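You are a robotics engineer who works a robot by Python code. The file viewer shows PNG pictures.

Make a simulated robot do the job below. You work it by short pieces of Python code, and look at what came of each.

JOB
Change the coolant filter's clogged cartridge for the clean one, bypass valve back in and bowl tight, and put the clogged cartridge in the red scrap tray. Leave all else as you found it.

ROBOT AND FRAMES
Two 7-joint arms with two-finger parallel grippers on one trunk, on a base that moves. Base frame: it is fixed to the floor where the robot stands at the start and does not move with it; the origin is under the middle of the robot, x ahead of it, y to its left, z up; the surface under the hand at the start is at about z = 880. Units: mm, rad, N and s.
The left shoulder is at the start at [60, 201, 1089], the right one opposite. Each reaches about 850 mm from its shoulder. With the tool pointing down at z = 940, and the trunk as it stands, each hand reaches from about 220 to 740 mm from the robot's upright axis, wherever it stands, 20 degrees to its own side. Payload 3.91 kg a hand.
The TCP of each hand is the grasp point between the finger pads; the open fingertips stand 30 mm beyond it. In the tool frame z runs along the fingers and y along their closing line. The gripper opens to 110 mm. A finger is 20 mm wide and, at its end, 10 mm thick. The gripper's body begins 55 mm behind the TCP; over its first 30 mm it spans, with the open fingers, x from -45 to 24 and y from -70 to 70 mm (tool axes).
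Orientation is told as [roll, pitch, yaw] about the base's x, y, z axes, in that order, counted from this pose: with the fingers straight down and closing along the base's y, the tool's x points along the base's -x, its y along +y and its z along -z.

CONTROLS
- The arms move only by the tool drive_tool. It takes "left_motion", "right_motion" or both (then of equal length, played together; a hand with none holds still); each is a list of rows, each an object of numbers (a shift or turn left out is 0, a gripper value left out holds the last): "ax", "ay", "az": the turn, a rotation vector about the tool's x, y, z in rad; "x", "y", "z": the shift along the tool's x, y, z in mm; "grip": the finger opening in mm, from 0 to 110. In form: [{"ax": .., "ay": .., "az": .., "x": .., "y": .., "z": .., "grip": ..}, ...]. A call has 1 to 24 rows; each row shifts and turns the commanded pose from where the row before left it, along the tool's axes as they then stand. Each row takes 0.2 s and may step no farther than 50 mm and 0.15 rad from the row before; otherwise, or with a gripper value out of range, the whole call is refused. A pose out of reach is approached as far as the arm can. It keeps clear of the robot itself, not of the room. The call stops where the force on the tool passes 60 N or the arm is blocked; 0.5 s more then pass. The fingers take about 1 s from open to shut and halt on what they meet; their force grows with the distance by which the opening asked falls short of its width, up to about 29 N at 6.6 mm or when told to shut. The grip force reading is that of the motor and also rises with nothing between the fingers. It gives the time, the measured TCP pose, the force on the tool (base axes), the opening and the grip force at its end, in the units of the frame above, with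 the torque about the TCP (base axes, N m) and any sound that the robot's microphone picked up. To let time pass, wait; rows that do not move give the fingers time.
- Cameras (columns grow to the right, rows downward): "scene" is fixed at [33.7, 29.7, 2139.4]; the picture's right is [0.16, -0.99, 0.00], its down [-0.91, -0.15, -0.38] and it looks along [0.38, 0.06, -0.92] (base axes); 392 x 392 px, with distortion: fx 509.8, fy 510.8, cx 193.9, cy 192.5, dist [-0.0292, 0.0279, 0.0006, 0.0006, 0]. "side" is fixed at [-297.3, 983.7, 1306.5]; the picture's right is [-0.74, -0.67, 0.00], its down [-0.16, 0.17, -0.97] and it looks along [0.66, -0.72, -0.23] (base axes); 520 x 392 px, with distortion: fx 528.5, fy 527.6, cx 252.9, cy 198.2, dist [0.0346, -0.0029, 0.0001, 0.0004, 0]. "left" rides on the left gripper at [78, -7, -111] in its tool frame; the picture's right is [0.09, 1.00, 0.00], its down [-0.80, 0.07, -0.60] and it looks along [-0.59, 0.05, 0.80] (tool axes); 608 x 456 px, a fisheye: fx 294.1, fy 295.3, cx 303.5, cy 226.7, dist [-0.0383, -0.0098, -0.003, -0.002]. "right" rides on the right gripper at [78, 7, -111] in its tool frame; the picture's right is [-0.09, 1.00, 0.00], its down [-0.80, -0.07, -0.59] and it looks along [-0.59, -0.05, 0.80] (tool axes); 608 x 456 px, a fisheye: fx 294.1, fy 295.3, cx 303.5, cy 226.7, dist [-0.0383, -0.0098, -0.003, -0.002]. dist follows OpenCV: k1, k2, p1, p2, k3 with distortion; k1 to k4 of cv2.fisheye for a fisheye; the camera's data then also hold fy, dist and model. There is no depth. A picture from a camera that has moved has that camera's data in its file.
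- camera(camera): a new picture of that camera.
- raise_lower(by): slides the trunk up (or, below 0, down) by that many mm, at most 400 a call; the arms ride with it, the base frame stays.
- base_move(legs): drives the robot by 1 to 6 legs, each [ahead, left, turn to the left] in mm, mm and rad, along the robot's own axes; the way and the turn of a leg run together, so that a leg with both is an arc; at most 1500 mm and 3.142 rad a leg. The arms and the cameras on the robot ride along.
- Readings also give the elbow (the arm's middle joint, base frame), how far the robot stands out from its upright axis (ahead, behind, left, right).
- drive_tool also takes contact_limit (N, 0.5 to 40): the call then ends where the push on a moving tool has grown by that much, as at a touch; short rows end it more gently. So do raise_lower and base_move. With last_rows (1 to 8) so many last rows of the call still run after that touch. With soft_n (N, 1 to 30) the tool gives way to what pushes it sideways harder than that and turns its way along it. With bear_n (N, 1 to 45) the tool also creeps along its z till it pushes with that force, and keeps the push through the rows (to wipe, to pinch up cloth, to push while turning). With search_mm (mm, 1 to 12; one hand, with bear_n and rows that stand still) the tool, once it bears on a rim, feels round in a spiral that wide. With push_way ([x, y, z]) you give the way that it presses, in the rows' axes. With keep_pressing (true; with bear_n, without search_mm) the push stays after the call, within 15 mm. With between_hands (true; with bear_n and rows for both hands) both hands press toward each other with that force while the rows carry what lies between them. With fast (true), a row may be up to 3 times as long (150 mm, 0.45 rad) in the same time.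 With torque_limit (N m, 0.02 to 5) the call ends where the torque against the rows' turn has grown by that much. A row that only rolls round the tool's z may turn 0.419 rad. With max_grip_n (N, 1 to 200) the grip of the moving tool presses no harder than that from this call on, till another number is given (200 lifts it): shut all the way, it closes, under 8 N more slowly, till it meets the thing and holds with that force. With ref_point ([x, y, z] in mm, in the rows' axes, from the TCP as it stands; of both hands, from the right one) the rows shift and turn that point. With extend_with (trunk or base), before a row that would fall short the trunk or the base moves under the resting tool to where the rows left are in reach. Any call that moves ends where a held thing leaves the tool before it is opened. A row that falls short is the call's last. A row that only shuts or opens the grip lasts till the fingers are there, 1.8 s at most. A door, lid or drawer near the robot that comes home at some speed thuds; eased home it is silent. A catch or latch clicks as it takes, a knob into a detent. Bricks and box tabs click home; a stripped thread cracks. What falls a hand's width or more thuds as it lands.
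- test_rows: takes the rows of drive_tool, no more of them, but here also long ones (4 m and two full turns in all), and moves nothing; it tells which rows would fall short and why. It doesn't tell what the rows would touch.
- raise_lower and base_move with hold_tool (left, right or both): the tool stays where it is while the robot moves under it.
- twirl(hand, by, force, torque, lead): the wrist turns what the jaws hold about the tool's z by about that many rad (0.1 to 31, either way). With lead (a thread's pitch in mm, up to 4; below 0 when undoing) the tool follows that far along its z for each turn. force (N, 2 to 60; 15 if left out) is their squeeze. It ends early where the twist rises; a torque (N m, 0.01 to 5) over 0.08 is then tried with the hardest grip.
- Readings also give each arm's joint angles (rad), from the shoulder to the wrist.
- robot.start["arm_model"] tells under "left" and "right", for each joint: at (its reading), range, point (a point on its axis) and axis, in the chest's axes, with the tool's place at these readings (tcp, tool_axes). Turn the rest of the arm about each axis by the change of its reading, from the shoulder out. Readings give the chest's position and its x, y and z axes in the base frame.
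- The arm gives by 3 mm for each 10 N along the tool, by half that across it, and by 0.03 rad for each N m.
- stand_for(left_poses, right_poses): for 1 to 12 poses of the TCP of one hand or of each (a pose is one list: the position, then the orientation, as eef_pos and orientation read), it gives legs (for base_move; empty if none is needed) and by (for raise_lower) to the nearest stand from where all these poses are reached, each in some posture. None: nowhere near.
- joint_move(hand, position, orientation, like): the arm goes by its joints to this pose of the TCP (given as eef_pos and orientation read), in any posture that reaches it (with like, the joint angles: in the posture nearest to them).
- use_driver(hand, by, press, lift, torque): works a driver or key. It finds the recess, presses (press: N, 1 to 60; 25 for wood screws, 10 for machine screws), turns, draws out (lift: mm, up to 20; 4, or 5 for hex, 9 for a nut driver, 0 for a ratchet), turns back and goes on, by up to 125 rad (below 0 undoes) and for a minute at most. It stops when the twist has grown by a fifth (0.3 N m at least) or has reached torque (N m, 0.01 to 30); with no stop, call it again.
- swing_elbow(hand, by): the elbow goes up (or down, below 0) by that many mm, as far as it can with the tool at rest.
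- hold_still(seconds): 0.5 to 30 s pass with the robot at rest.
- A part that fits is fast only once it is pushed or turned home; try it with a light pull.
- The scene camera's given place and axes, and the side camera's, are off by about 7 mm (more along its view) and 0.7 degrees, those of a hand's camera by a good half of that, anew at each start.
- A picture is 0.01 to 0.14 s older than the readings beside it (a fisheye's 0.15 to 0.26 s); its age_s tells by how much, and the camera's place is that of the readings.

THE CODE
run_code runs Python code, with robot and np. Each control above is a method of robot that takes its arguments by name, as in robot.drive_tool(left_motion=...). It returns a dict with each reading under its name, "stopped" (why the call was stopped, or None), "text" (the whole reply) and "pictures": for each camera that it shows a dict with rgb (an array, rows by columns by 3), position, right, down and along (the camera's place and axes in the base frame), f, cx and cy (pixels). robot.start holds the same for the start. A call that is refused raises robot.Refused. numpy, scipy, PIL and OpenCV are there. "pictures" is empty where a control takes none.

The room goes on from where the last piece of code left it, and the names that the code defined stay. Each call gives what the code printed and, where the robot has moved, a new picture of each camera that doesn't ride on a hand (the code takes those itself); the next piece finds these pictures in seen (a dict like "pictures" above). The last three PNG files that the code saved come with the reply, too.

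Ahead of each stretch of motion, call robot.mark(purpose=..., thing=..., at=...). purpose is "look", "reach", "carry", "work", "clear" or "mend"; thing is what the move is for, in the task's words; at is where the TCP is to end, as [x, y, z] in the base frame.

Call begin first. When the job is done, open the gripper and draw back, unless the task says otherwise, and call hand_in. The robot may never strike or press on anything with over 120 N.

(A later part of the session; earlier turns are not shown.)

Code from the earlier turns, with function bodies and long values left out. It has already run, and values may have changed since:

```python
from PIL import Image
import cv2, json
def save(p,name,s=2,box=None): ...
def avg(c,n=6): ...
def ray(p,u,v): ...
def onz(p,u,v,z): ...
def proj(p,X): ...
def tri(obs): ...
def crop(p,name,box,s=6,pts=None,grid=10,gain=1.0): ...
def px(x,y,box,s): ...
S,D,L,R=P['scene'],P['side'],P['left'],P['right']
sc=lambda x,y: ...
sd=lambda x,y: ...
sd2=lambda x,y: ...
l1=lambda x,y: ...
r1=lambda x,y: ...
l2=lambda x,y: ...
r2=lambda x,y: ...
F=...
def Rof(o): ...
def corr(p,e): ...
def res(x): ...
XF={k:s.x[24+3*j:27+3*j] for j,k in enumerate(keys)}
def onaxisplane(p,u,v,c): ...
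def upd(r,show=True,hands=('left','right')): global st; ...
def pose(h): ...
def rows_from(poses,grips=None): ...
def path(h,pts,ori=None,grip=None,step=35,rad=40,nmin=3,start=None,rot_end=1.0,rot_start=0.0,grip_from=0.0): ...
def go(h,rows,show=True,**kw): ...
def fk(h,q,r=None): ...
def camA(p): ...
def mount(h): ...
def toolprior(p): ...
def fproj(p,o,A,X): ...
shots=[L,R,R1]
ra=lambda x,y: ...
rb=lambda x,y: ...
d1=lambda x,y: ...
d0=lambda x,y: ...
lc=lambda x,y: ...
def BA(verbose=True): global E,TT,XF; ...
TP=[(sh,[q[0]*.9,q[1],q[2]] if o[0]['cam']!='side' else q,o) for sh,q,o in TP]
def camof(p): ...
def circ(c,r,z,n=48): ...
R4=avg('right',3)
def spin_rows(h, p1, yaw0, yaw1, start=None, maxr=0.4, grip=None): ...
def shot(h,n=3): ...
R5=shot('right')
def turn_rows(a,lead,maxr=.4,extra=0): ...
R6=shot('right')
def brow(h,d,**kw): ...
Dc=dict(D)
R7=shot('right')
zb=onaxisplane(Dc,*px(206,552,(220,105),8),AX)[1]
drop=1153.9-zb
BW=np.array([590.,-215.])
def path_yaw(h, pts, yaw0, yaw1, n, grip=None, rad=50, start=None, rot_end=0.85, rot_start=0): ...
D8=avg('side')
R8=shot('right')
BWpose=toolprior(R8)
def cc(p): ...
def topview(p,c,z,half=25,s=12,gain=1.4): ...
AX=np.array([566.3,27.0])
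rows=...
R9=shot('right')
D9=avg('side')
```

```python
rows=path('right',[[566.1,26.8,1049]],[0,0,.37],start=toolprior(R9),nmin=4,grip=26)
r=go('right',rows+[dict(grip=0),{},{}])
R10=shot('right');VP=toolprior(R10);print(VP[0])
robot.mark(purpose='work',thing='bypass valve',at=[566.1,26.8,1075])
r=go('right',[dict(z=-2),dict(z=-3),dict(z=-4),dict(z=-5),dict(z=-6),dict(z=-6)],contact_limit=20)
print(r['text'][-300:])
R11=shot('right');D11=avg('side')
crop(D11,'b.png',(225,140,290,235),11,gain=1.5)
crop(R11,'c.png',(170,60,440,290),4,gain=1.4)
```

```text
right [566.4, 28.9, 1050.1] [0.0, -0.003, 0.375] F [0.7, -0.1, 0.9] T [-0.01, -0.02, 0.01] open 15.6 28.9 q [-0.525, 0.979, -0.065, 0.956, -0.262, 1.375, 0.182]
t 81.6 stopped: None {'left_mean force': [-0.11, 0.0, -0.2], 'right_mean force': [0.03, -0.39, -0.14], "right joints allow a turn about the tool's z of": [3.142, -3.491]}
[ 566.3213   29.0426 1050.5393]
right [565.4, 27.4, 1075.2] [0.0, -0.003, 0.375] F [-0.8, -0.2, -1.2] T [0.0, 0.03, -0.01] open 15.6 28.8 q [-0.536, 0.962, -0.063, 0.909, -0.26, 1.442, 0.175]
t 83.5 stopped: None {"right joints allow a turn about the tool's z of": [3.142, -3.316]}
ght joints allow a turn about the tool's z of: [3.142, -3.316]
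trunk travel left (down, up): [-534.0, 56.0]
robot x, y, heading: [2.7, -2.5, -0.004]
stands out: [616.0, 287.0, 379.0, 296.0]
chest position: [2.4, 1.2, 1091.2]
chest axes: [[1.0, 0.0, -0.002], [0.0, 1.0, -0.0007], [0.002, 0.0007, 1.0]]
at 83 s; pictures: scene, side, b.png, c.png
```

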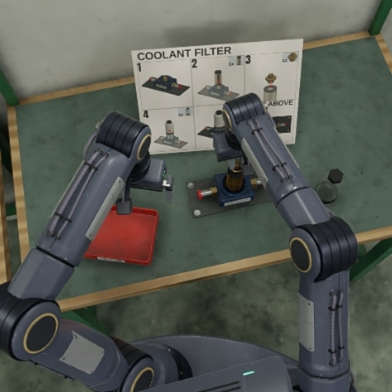

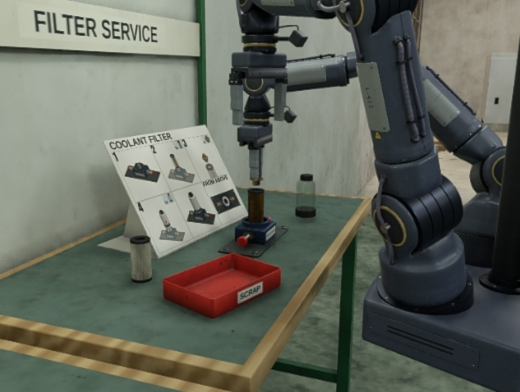

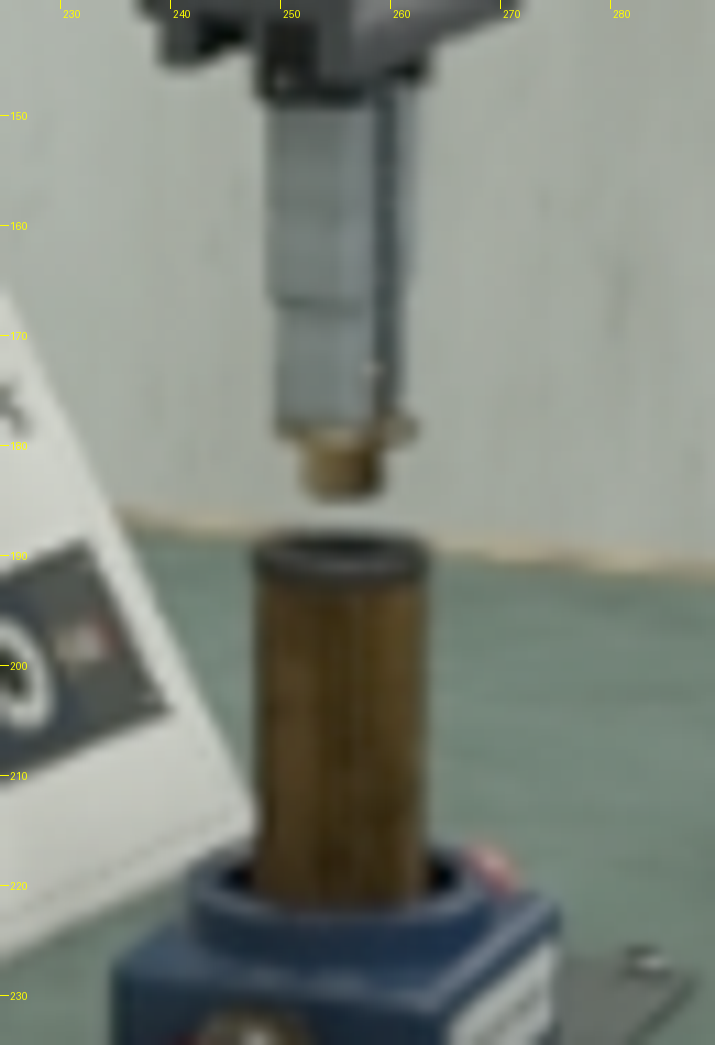

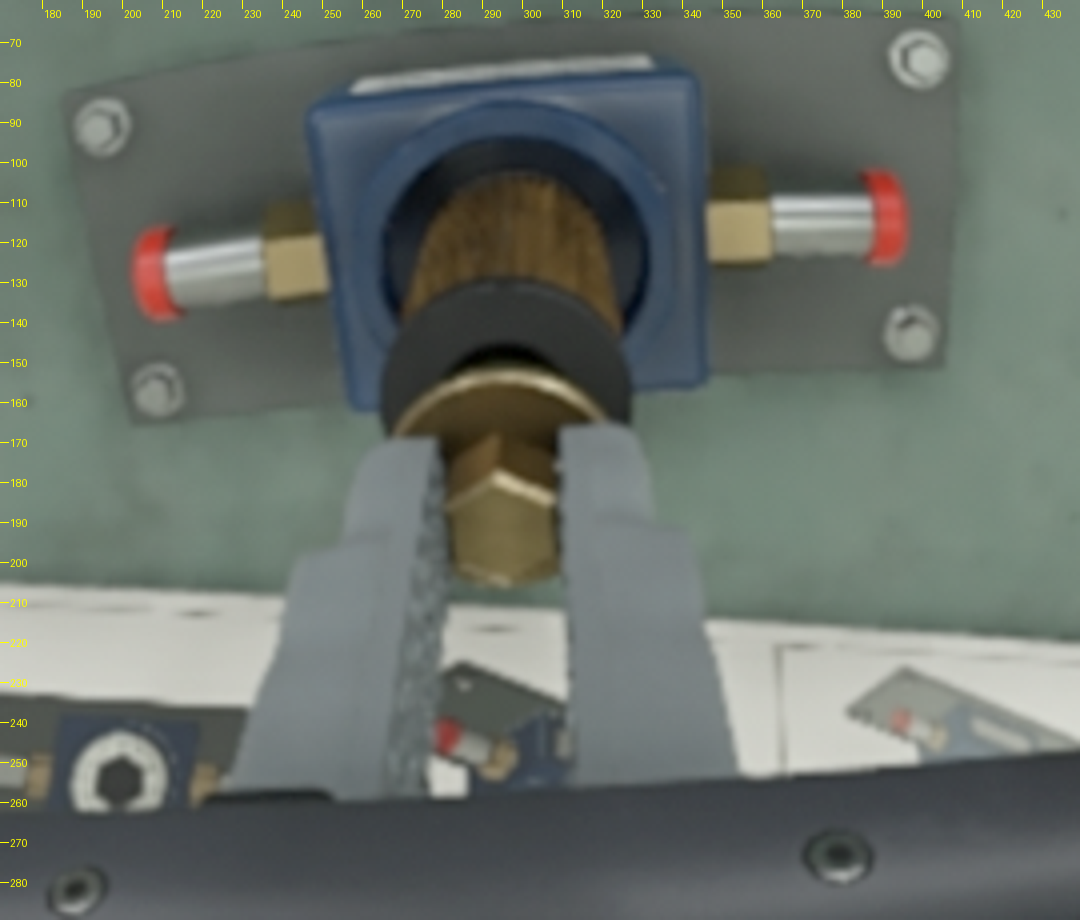

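```python
def both(lr,rr,l0=0,r0=0,**kw):
    lr=[{}]*l0+lr; rr=[{}]*r0+rr; n=max(len(lr),len(rr))
    return upd(robot.drive_tool(left_motion=lr+[{}]*(n-len(lr)),right_motion=rr+[{}]*(n-len(rr)),**kw))
rr=path('right',[[565,25,1115],[530,-195,1120]],[0,0,.2],start=toolprior(R11),step=38)
lr=path('left',[[*AX,1150],[*AX,1062]],[0,0,-.3],grip=66,rad=70,step=36)
print(len(lr),len(rr))
robot.mark(purpose='reach',thing='clogged cartridge',at=[566.3,27,1000])
r=both(lr,rr,l0=3)
L2=shot('left');D12=avg('side');print(toolprior(L2)[0])
crop(D12,'b.png',(220,115,350,260),7,gain=1.5)
crop(L2,'c.png',(160,30,440,280),4.5,gain=1.4)
Image.fromarray(np.hstack([topview(L2,AX,1012,40,7.5,2),topview(L2,AX,936.5,40,7.5,2)])).save('a.png')
```

```text
13 9
left [567.4, 26.6, 1064.8] [-0.002, -0.006, -0.298] F [-0.1, -0.6, -0.8] T [0.02, 0.0, -0.03] open 65.6 0.1 q [-0.379, 0.871, 0.087, 1.054, -0.389, 1.381, 0.246]
right [530.2, -195.6, 1122.8] [-0.003, 0.003, 0.199] F [-0.6, 0.7, -0.5] T [0.04, -0.01, -0.01] open 15.6 29.4 q [-0.284, 0.534, -0.152, 1.267, -0.276, 1.407, 0.003]
t 87.7 stopped: None {"left joints allow a turn about the tool's z of": [3.491, -3.316], "right joints allow a turn about the tool's z of": [3.84, -3.316]}
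[ 567.1731   27.1874 1064.2691]
at 88 s; pictures: scene, side, b.png, c.png, a.png
```

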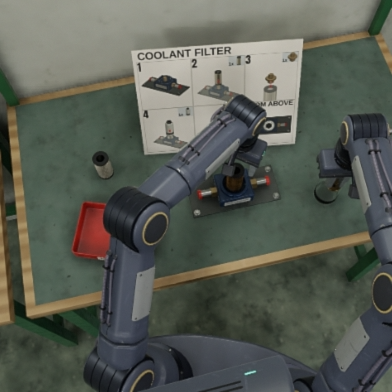

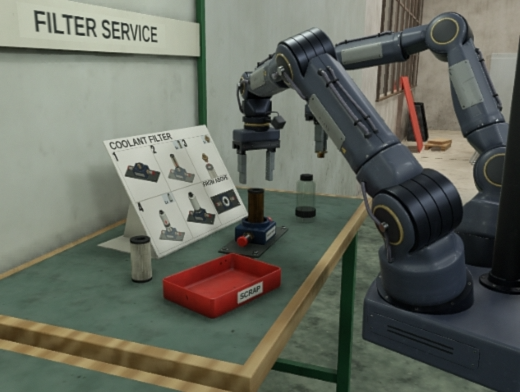

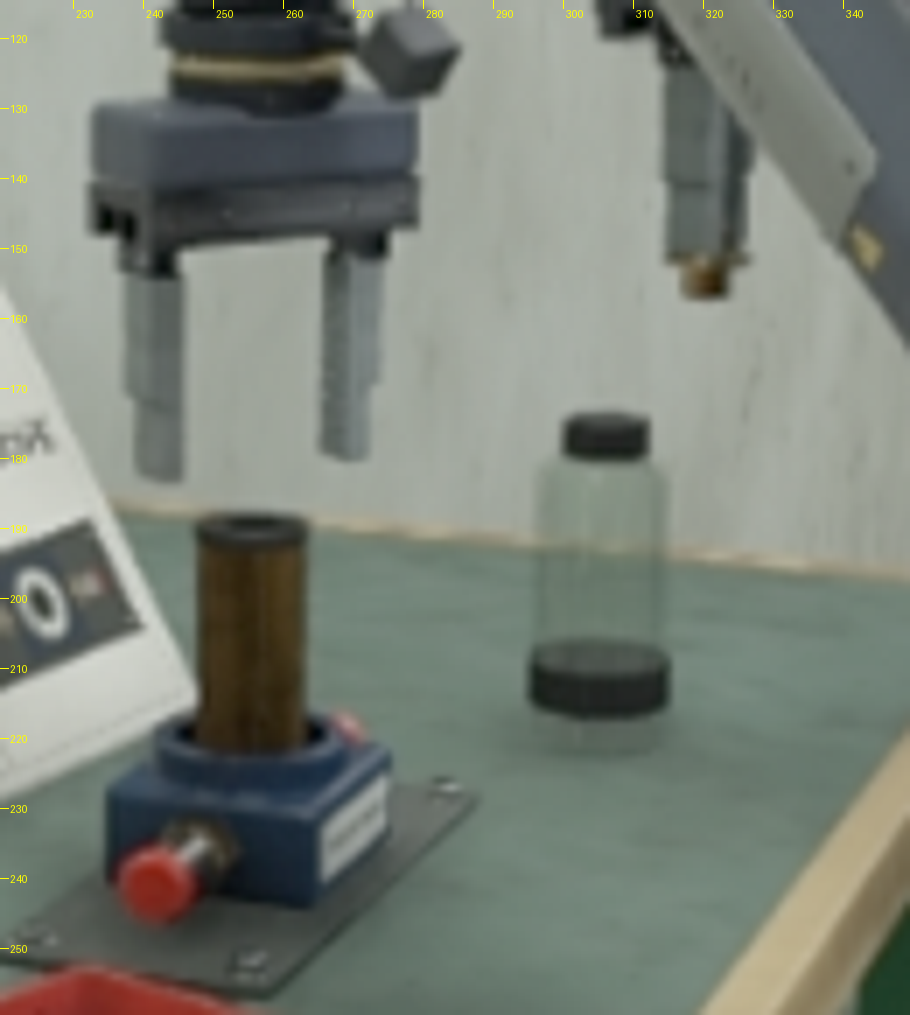

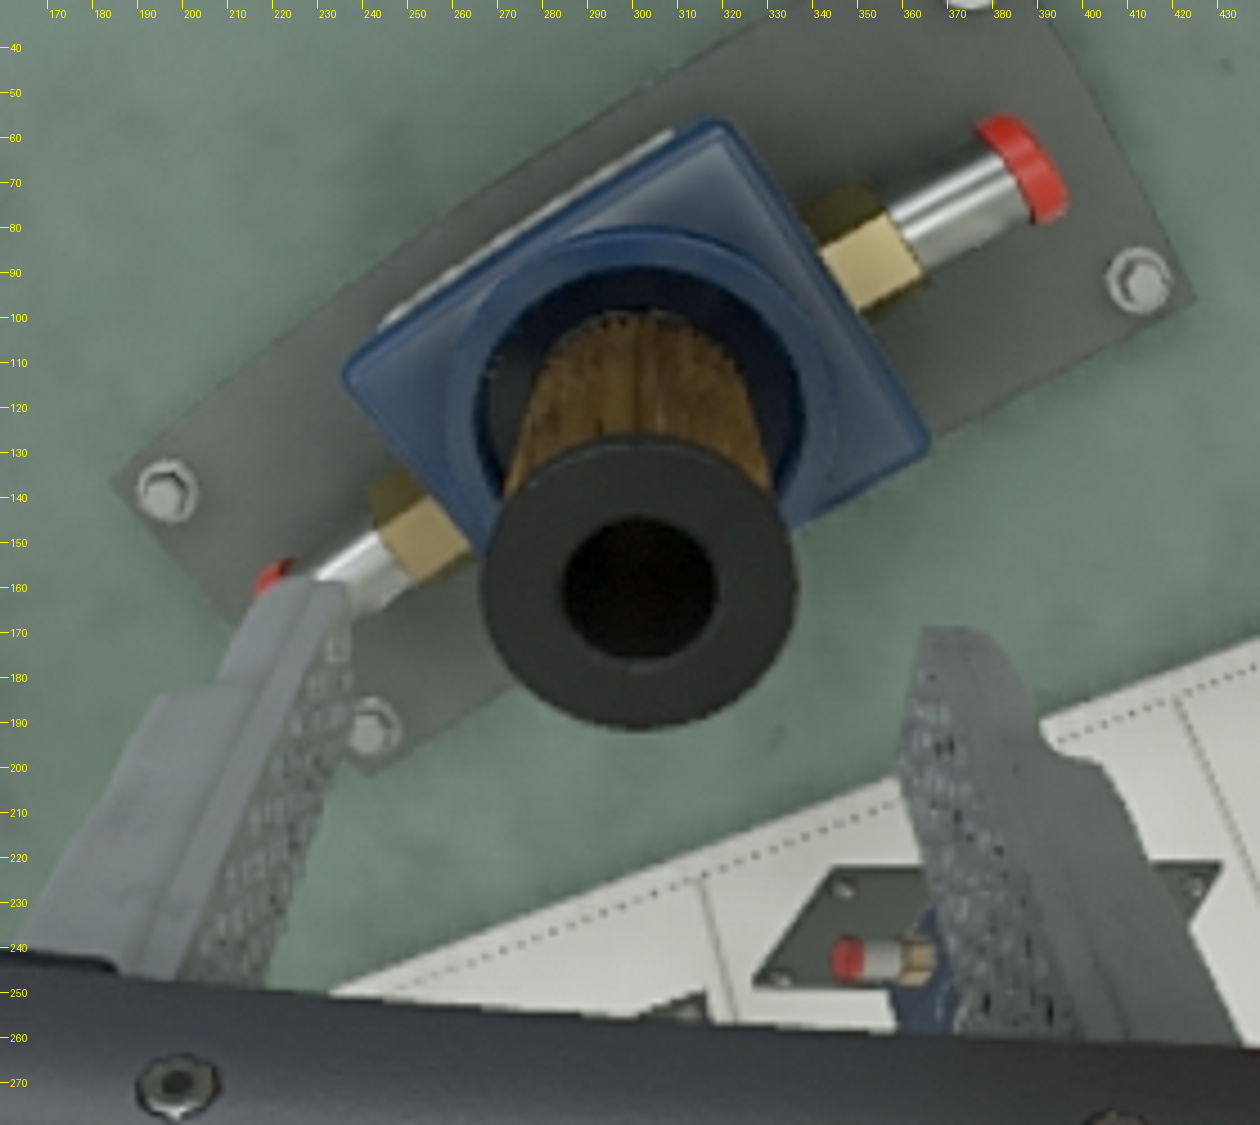

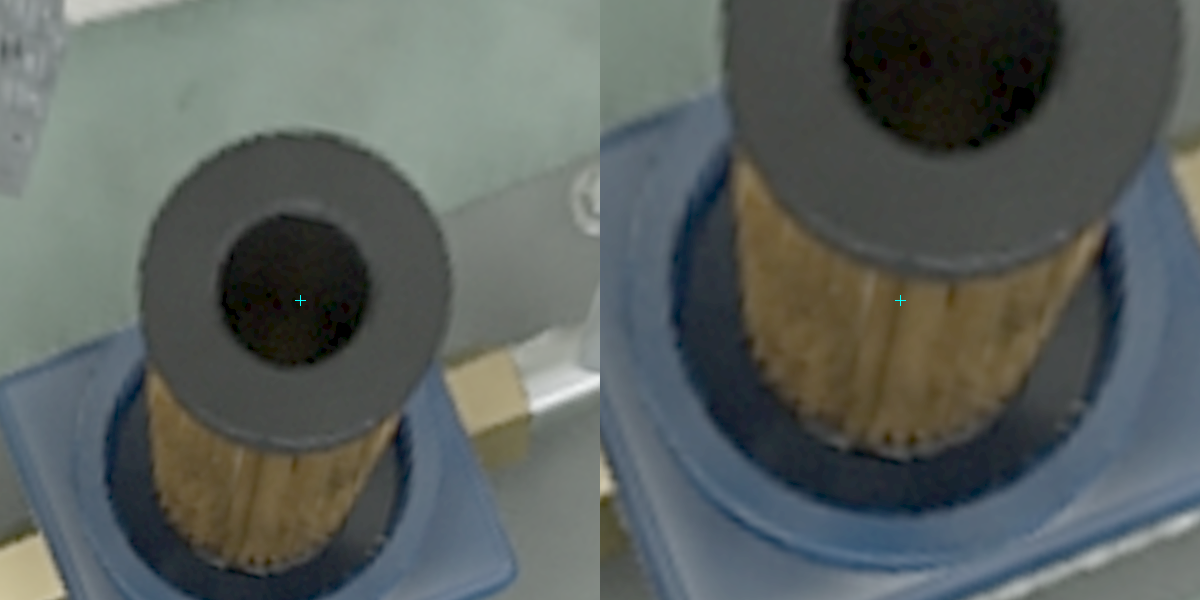

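```python
l3=lambda x,y:(L2,*px(x,y,(160,30),4.5)); r9=lambda x,y:(R9,*px(x,y,(170,60),4)); r7=lambda x,y:(R7,*px(x,y,(170,60),3)); d12=lambda x,y:(D,*px(x,y,(220,115),7))
shots+= [L2,R9,R7]
for k,o in dict(boltFL=l3(1139,280),boltNR=l3(168,490),boltFR=l3(372,726),plFL=l3(1197,299),plNR=l3(108,481),plFR=l3(368,779)).items(): F[k].append(o)
for k,o in dict(boltNL=r9(923,59),boltFL=r9(917,342),boltNR=r9(90,133),boltFR=r9(147,401),plFL=r9(949,375),plNR=r9(47,102),plFR=r9(120,438)).items(): F[k].append(o)
for k,o in dict(boltFL=r7(134,128),boltFR=r7(649,130),boltNL=r7(204,274),plFL=r7(104,115),plNL=r7(195,303)).items(): F[k].append(o)
c_=np.mean([onz(cc(L2),*l3(*v)[1:],1012) for v in [(480,590),(797,586),(640,732),(638,445)]],0)
F['oldTop']=[l3(639,589),d12(252,524)]
TP+=[(L2,[9,-32.8,30],l3(348,582)),(L2,[9,32.8,30],l3(922,627)),(L2,[-9,32.8,30],l3(897,765)),(L2,[-9,-32.8,30],l3(351,720)),(L2,[10,32.8,30],d12(183,481)),(L2,[-10,-32.8,30],d12(319,456))]
BA(False)
print({k:XF[k].round(1) for k in ('oldTop','cartTop','knob')})
S12=avg('scene');S12['cam']='scene';D12['cam']='side'
Image.fromarray(np.hstack([topview(L2,AX,1012,40,7.5,2),topview(S12,XF['cartTop'],967.5,40,7.5,2)])).save('a.png')
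```

```text
cost 234.77157952912026 knob [ 566.0801   26.9618 1059.2202] [0.6199 0.4973 1.0509]
scene [-2.4587 -0.4801 -3.2526 -0.0029 -0.0097  0.0104]
side [-0.4915 -5.1195 -1.4173 -0.0074  0.0009 -0.006 ]
left [ 1.7313  3.5514  7.6597 -0.0037  0.0014 -0.0005]
right [ 3.3481  3.2319  0.2145  0.0028  0.0065 -0.0047]
[ 392.5414  210.7277 1236.5806] [0.0001 0.0018 0.0001]
[ 422.1389 -144.3465 1246.3961] [-0.0004  0.002  -0.0012]
[ 559.4814   24.37   1106.2169] [-0.0055 -0.0028  0.3743]
[ 566.0226   27.0602 1064.2583] [-0.0012 -0.0044 -0.299 ]
[ 566.5053   28.2996 1068.3573] [-0.0004  0.003   0.3676]
[ 566.3741   27.2945 1153.8302] [-0.001  -0.0008 -3.0305]
{'oldTop': array([ 565. ,   28. , 1013.9]), 'cartTop': array([569.2, 375.6, 967.3]), 'knob': array([ 566.1,   27. , 1059.2])}
at 88 s; pictures: a.png
```

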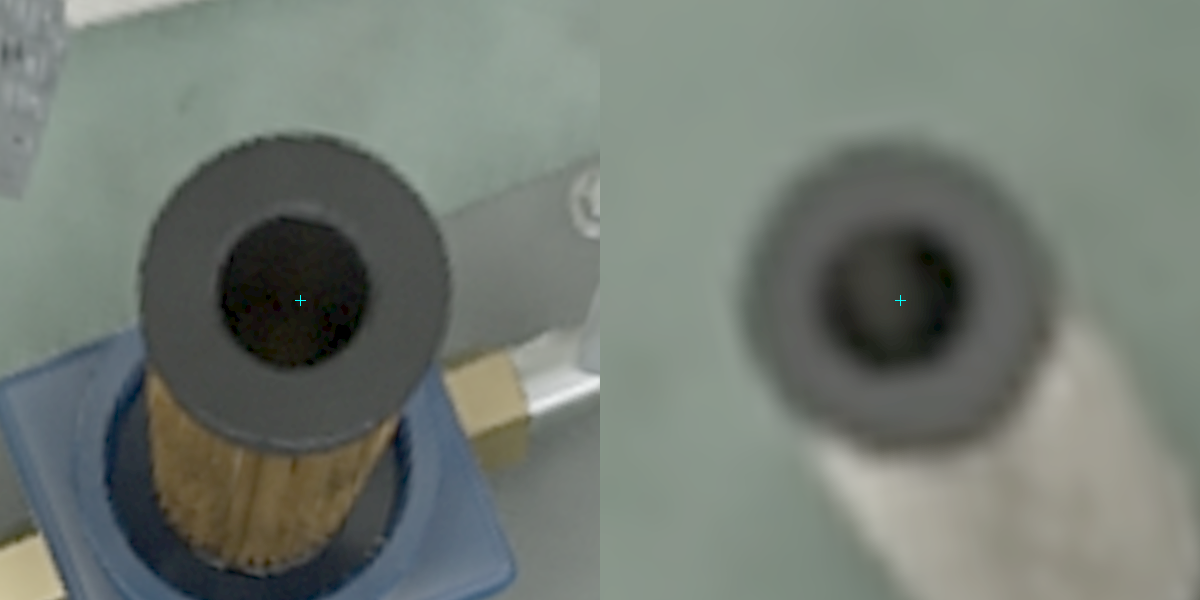

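```python
F['boltNR'].append(F['boltFR'].pop())
BA(False)
print({k:XF[k].round(1) for k in ('oldTop','cartTop','knob')})
tgt=(XF['oldTop'][:2]+AX)/2
if np.linalg.norm(tgt-AX)<1.5:
    r=go('left',path('left',[[*tgt,1000]],[0,0,-.3],start=TT[3],step=20,nmin=5,grip=58)+[{}])
    L3=shot('left');print(toolprior(L3)[0])
    crop(L3,'c.png',(160,30,440,280),4.5,gain=1.4)
    Image.fromarray(np.hstack([topview(L3,toolprior(L3)[0],1013,40,7.5,2),topview(L3,AX,936.5,40,7.5,2)])).save('a.png')
```

```text
cost 59.960695433459605 knob [ 566.1617   27.1198 1059.008 ] [0.5729 0.4948 1.0088]
scene [-2.3589 -0.4529 -2.8933 -0.0029 -0.0099  0.0098]
side [-0.1957 -5.3014 -1.7142 -0.0076  0.0006 -0.0061]
left [ 1.6675  3.5362  7.761  -0.0037  0.0018 -0.0005]
right [ 3.3803  3.2371  0.2145  0.0027  0.0065 -0.0043]
[ 392.5442  210.7198 1236.5677] [0.0001 0.0018 0.    ]
[ 422.0959 -144.2466 1246.3336] [-0.0006  0.0021 -0.001 ]
[ 559.5081   24.4773 1106.0639] [-0.0056 -0.0028  0.3747]
[ 566.0529   27.1312 1064.1619] [-0.0011 -0.0044 -0.2987]
[ 566.5692   28.3809 1068.0715] [-0.0004  0.003   0.3684]
[ 566.153    27.1419 1154.0934] [-0.0007 -0.0009 -3.0313]
{'oldTop': array([ 565.1,   28.1, 1013.8]), 'cartTop': array([569.3, 375.7, 967.2]), 'knob': array([ 566.2,   27.1, 1059. ])}
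left [564.8, 28.4, 1000.9] [0.0, -0.002, -0.3] F [0.6, 0.6, 0.0] T [0.0, 0.0, 0.03] open 57.7 0.1 q [-0.349, 0.925, 0.07, 1.155, -0.403, 1.227, 0.264]
t 89.3 stopped: None {"left joints allow a turn about the tool's z of": [3.491, -3.316]}
[ 565.4708   28.4446 1001.5131]
at 89 s; pictures: scene, side, c.png, a.png
```

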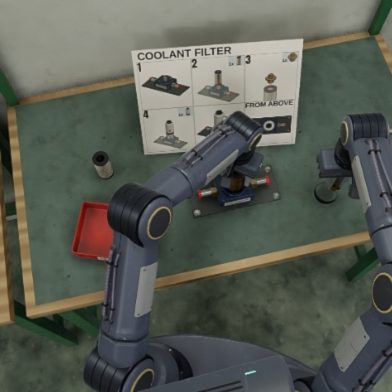

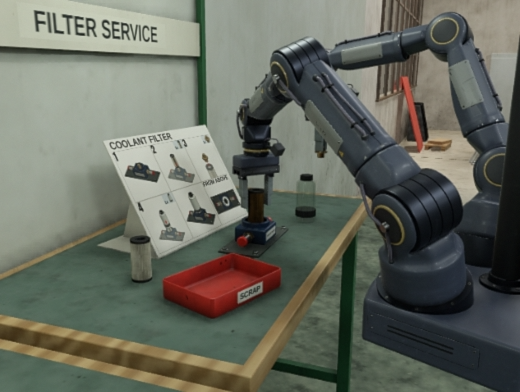

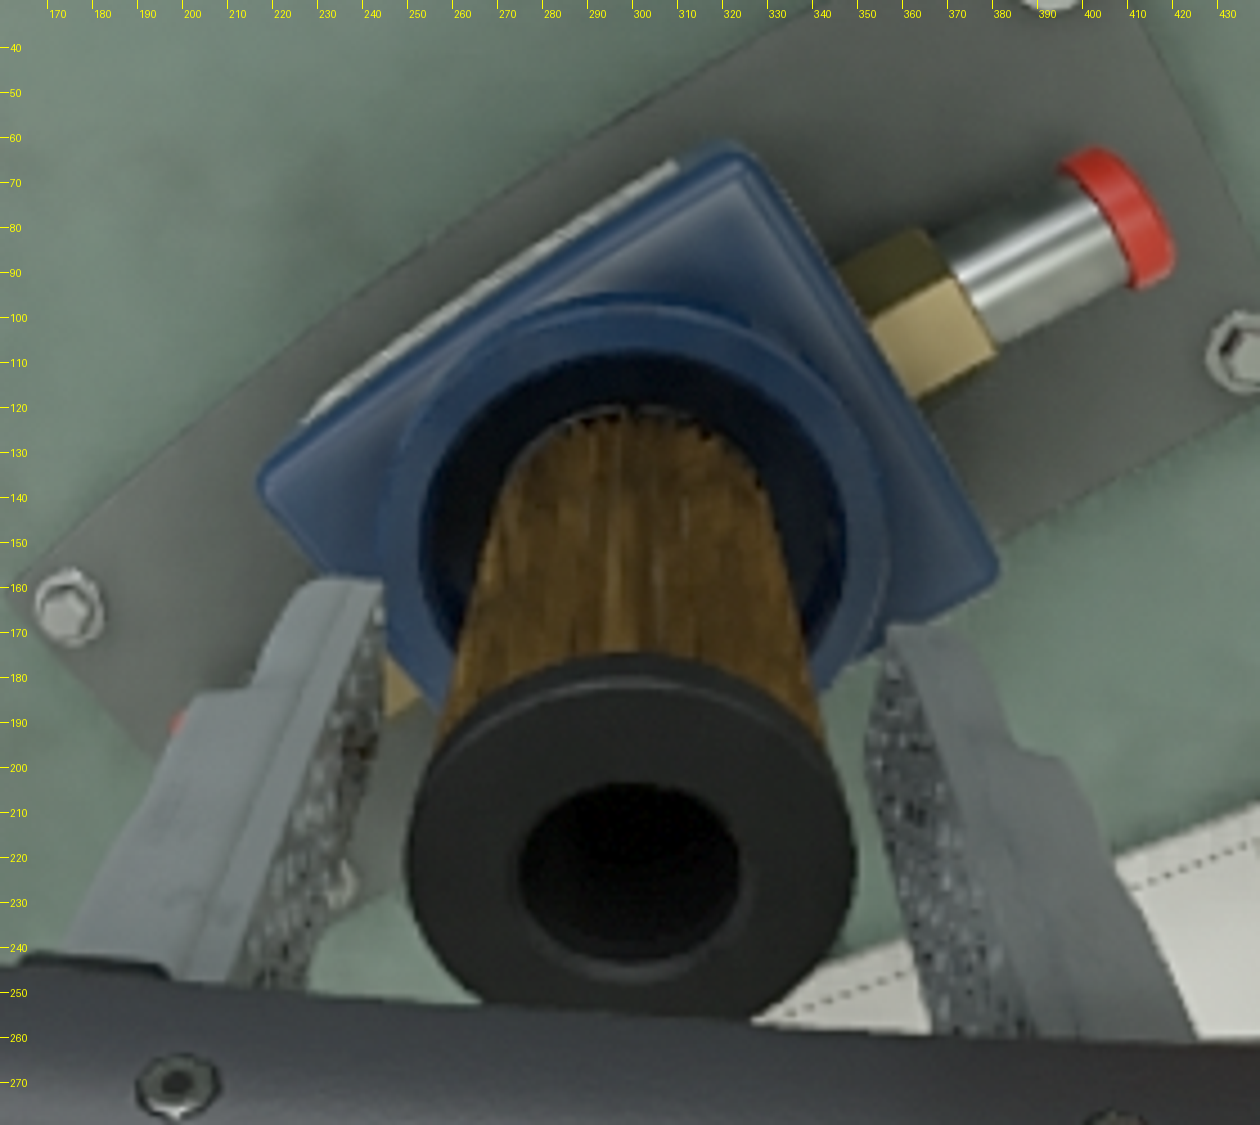

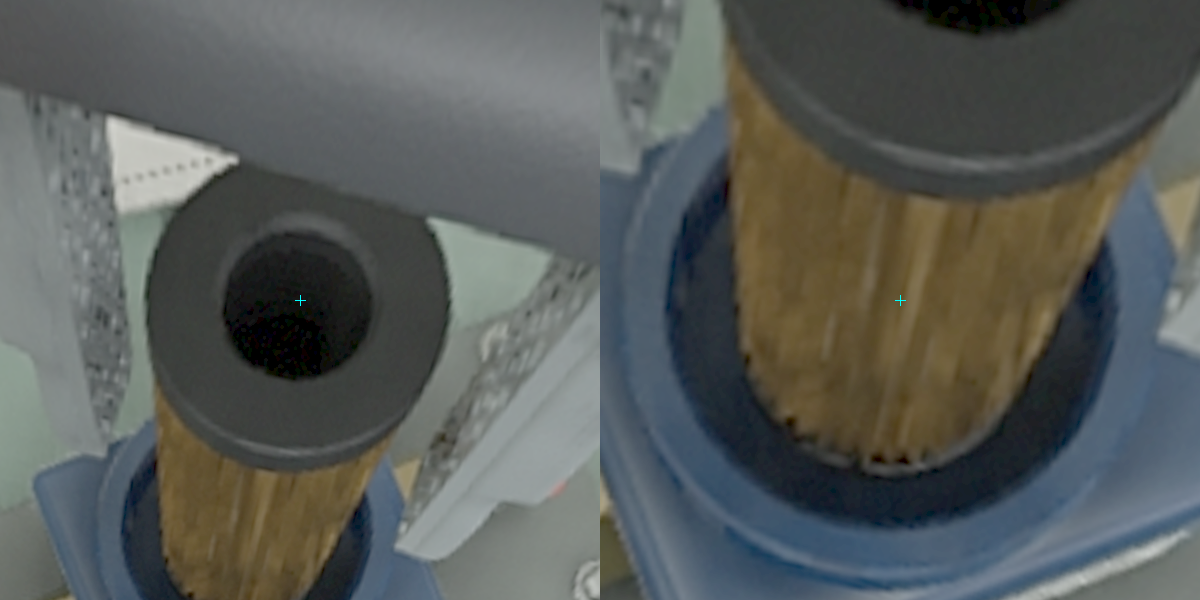

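```python
r=go('left',[dict(grip=0)],max_grip_n=20)
L4=shot('left');CP=toolprior(L4);print(CP[0])
robot.mark(purpose='carry',thing='clogged cartridge',at=[398,308,960])
r=go('left',[dict(z=-3),dict(z=-5),dict(z=-7),dict(z=-10),dict(z=-13),dict(z=-15),dict(z=-12),dict(z=-5)])
L5=shot('left');D13=avg('side');print(toolprior(L5)[0])
crop(D13,'b.png',(225,140,290,235),11,gain=1.5)
crop(L4,'a.png',(160,30,440,280),3.5,gain=1.4);crop(L5,'c.png',(160,30,440,280),3.5,gain=1.4)
```

```text
left [564.9, 28.0, 1001.4] [0.002, 0.003, -0.298] F [-0.6, 0.3, 1.9] T [0.03, 0.01, -0.02] open 41.6 17.1 q [-0.349, 0.929, 0.068, 1.148, -0.401, 1.234, 0.264]
t 91.3 stopped: None {'left_mean force': [0.06, 0.47, 1.07], 'right_mean force': [-0.07, 0.29, -0.31], "left joints allow a turn about the tool's z of": [3.491, -3.316]}
[ 565.6471   28.1117 1002.1423]
left [564.3, 23.4, 1070.7] [0.0, 0.003, -0.298] F [0.4, 0.5, -0.2] T [0.02, 0.01, -0.01] open 41.5 17.8 q [-0.391, 0.869, 0.079, 1.04, -0.38, 1.405, 0.244]
t 93.3 stopped: None {"left joints allow a turn about the tool's z of": [3.491, -3.316]}
[ 564.2923   24.1492 1070.9968]
at 93 s; pictures: scene, side, b.png, a.png, c.png
```

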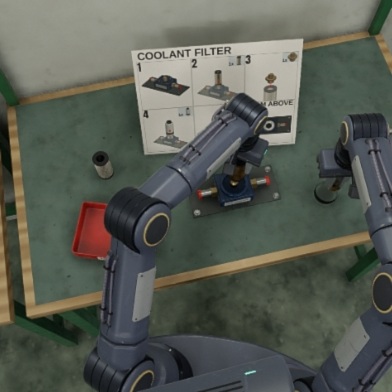

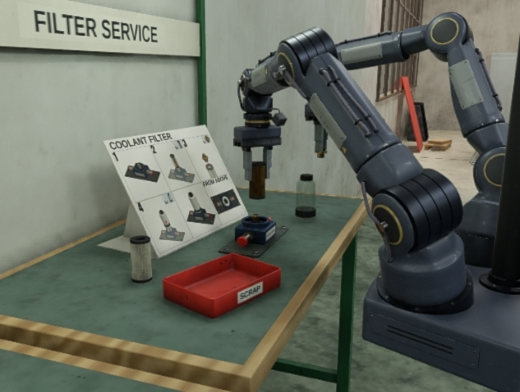

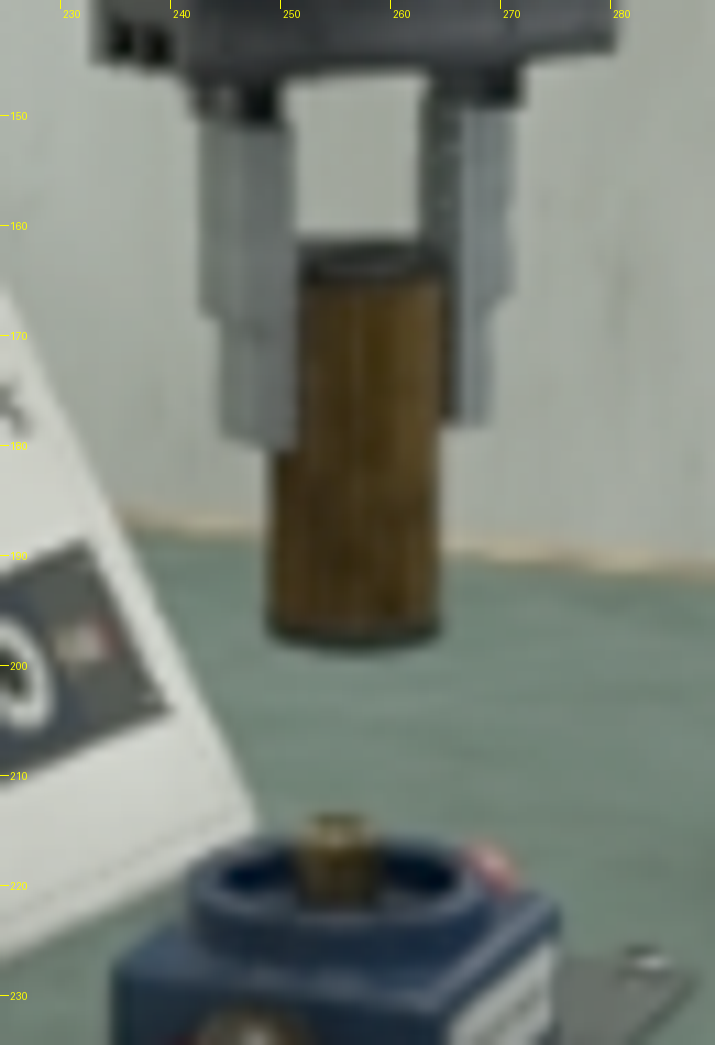

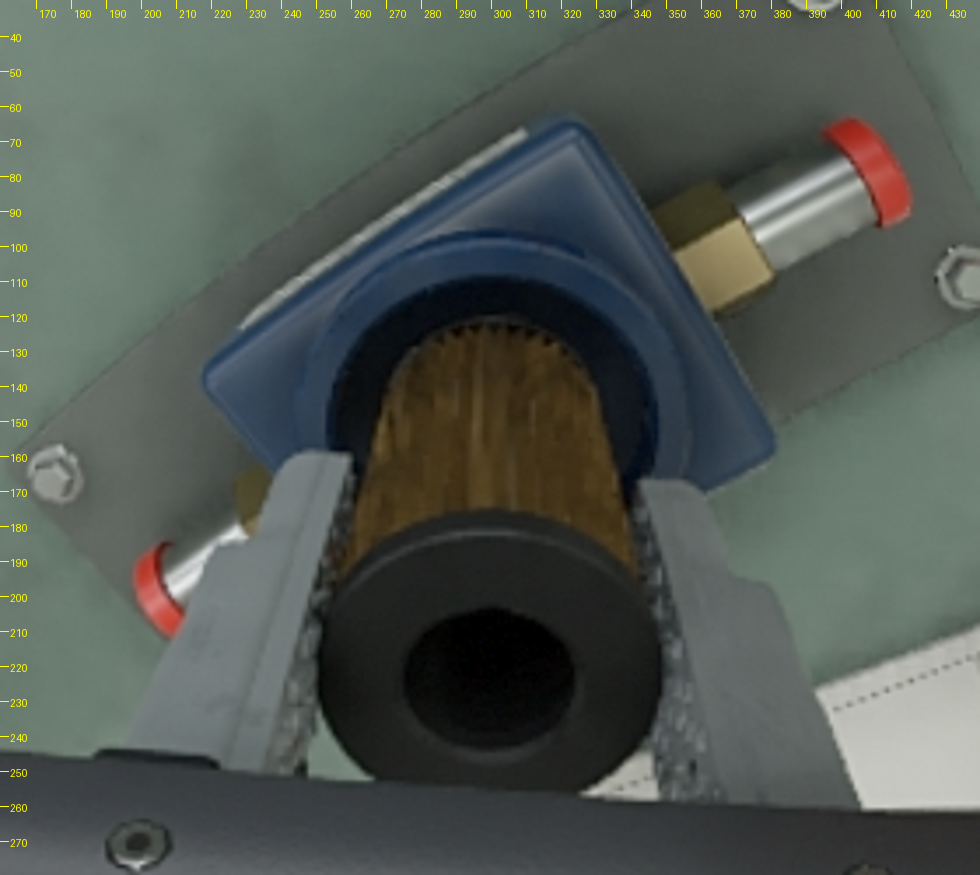

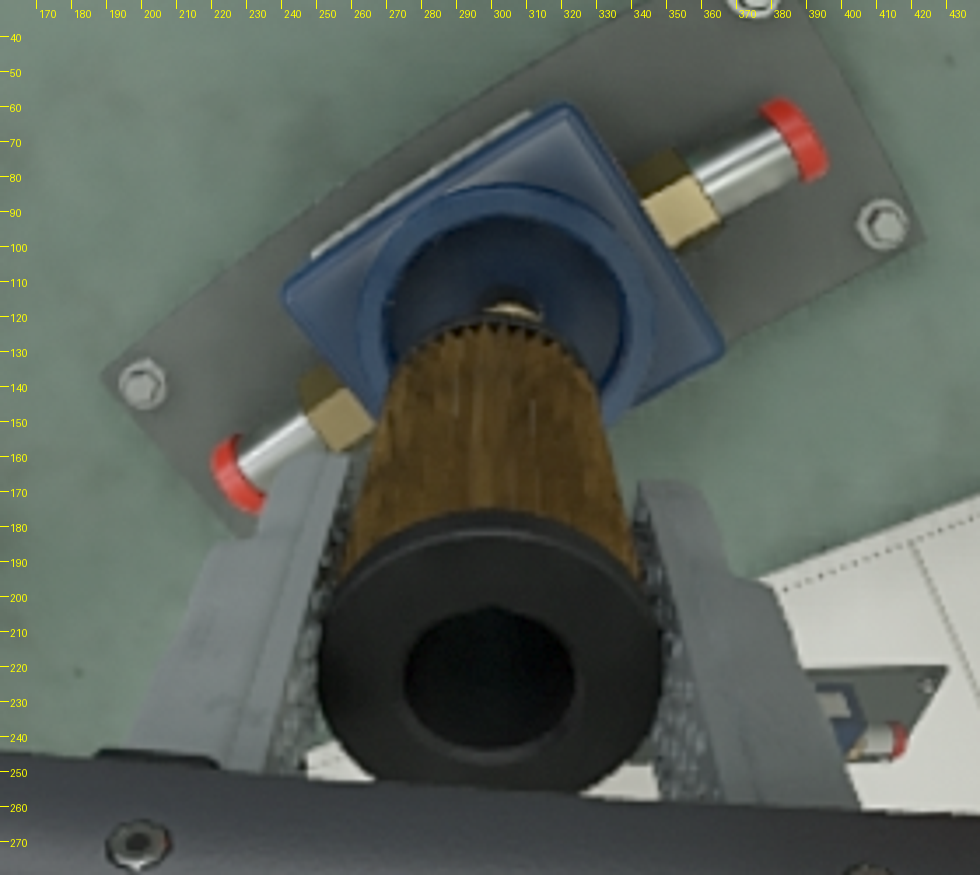

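```python
robot.mark(purpose='carry',thing='clogged cartridge',at=[400,300,960])
r=go('left',path('left',[[400,300,1071],[400,300,970]],[0,0,-.1],start=toolprior(L5),rad=90,step=38))
r=go('left',[dict(z=3)]+[dict(z=2)]*7,contact_limit=2.5)
L6=shot('left');D14=avg('side');print(toolprior(L6)[0])
crop(D14,'b.png',(110,170,310,330),5,gain=1.3)
save(L6,'c.png',1.5)
```

```text
left [401.2, 303.6, 969.6] [0.0, 0.001, -0.101] F [0.2, -0.1, -0.7] T [0.01, 0.06, 0.01] open 41.5 18.0 q [0.08, 0.333, -0.131, 1.953, -0.414, 0.826, -0.028]
t 97.1 stopped: None {"left joints allow a turn about the tool's z of": [3.316, -4.363]}
left [401.6, 302.5, 961.3] [0.001, 0.002, -0.103] F [-0.2, -0.3, -1.3] T [0.01, 0.0, -0.02] open 41.5 17.4 q [0.084, 0.351, -0.136, 1.963, -0.419, 0.799, -0.021]
t 98.8 stopped: stopped in row 6 (left hand): the force on the tool changed by as much as was asked; the commanded pose now lies on the row's line, as far along as the tool got {"left joints allow a turn about the tool's z of": [3.316, -4.363], 'stopped in row 6 (left hand)': "the force on the tool changed by as much as was asked; the commanded pose now lies on the row's line, as far along as the tool got"}
[401.1116 302.7009 961.5404]
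at 99 s; pictures: scene, side, b.png, c.png
```

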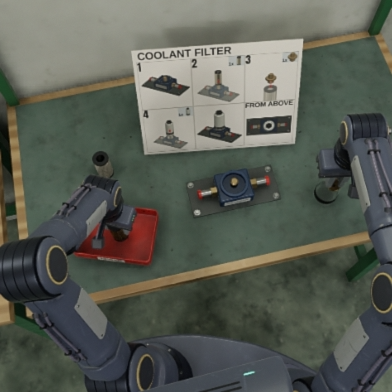

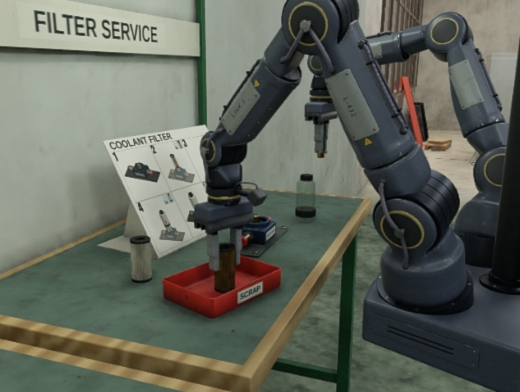

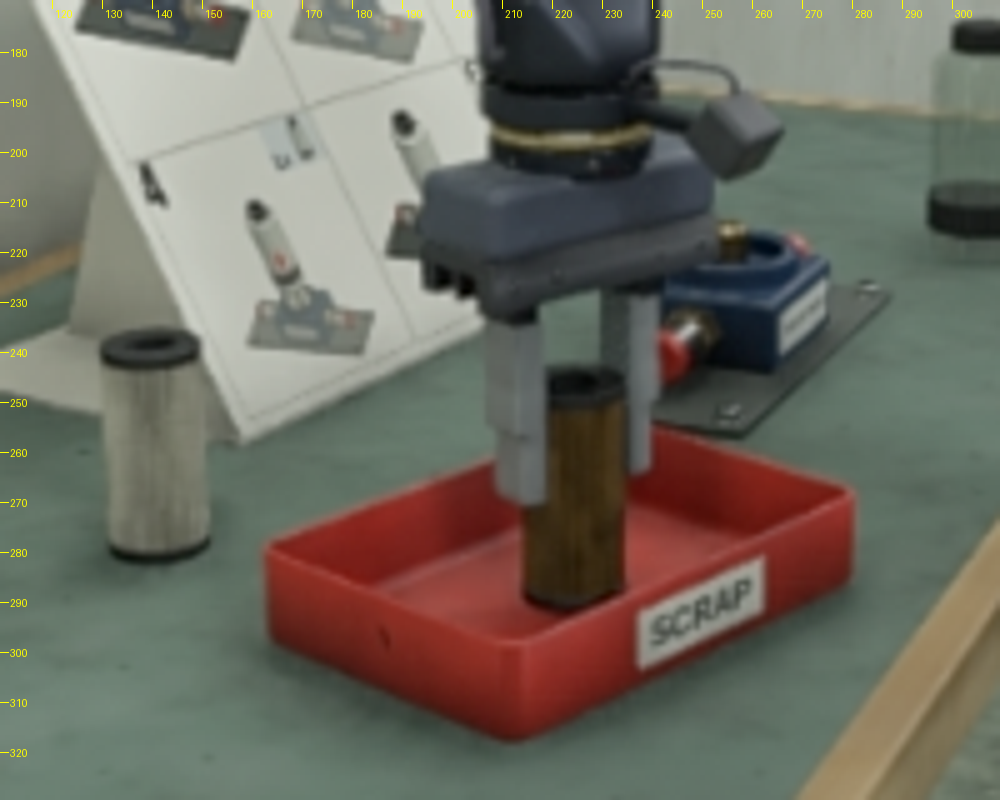

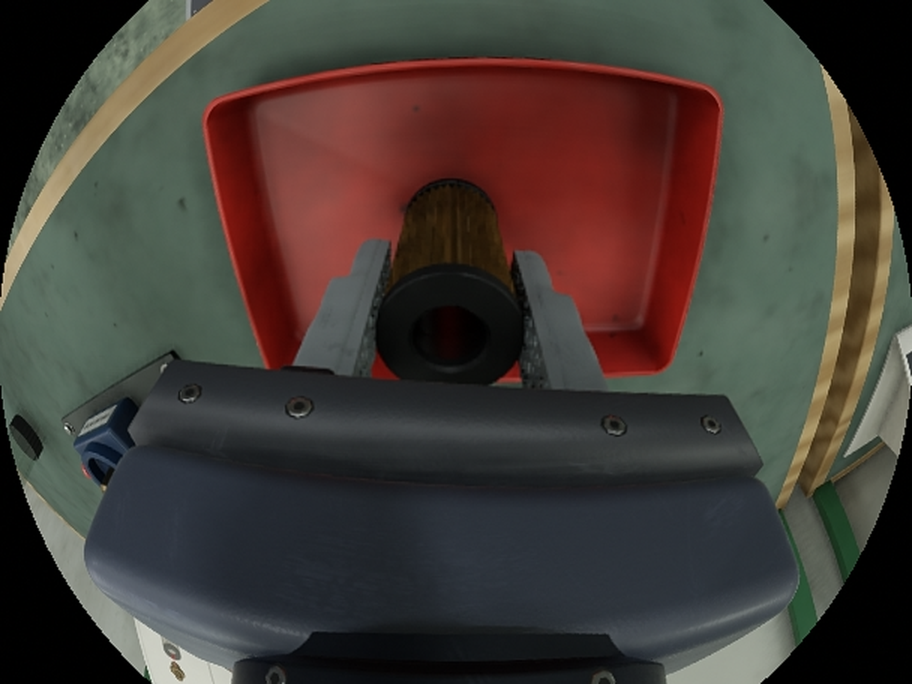

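```python
robot.mark(purpose='clear',thing='clogged cartridge',at=[401,303,1030])
r=go('left',[dict(z=.6),dict(grip=66)],show=False)
CC=XF['cartTop'][:2].copy()+[0,.4]
robot.mark(purpose='reach',thing='clean cartridge',at=[float(CC[0]),float(CC[1]),957])
r=go('left',path('left',[[401,303,1060],[*CC,1060],[*CC,1008]],[0,0,-.1],start=toolprior(L6),rad=45,step=32))
L7=shot('left');print(toolprior(L7)[0])
crop(L7,'c.png',(160,30,440,280),3.5,gain=1.4)
Image.fromarray(np.hstack([topview(L7,CC,968.5,40,7.5,2),topview(L2,AX,1013,40,7.5,2)])).save('a.png')
```

```text
left [570.8, 375.7, 1007.2] [0.0, -0.002, -0.102] F [0.6, 0.4, 1.3] T [-0.04, 0.0, -0.05] open 66.4 0.1 q [0.178, 0.71, -0.105, 1.122, -0.284, 1.232, -0.272]
t 102.6 stopped: None {"left joints allow a turn about the tool's z of": [2.967, -3.84]}
[ 570.5582  376.47   1007.7593]
at 103 s; pictures: scene, side, c.png, a.png
```

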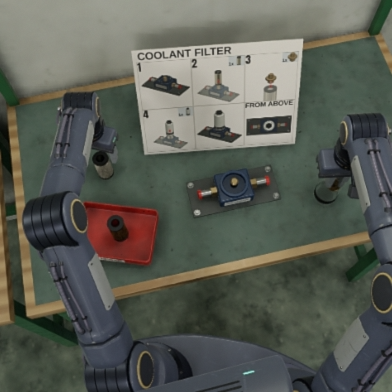

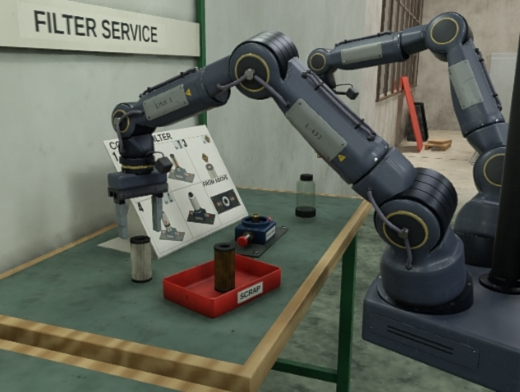

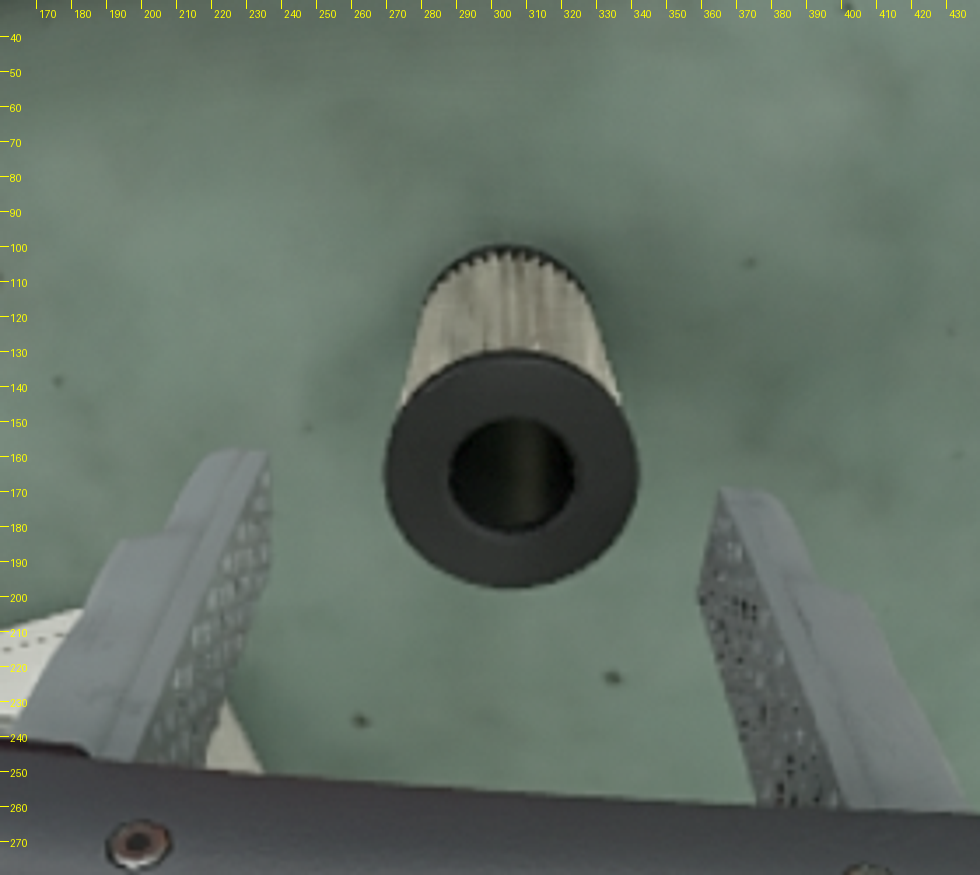

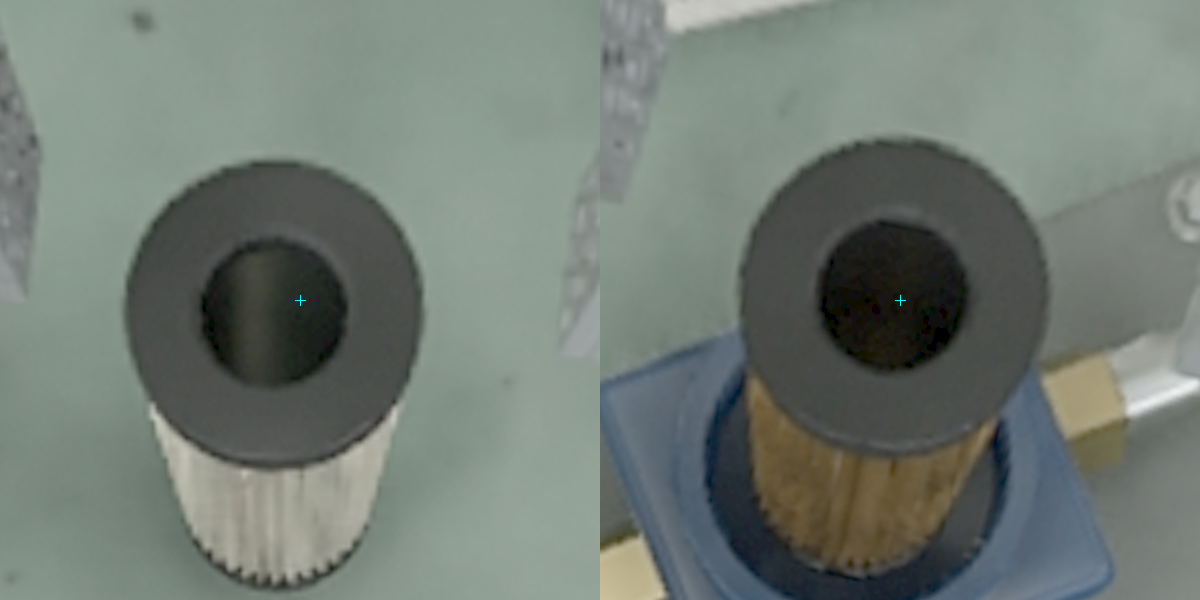

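```python
CC=CC+[-.8,3.3]
r=go('left',path('left',[[*CC,990],[*CC,956.5]],[0,0,-.1],start=toolprior(L7),step=18,nmin=5,rad=10,grip=56)+[{}])
L8=shot('left');print(toolprior(L8)[0])
crop(L8,'c.png',(160,30,440,280),4.5,gain=1.4)
```

```text
left [566.8, 378.9, 955.7] [0.0, -0.007, -0.101] F [0.9, -0.1, -0.1] T [-0.01, 0.03, -0.01] open 56.3 0.1 q [0.211, 0.764, -0.112, 1.19, -0.288, 1.096, -0.272]
t 103.9 stopped: None {"left joints allow a turn about the tool's z of": [2.967, -3.84]}
[567.3987 379.1461 955.7152]
at 104 s; pictures: scene, side, c.png
```

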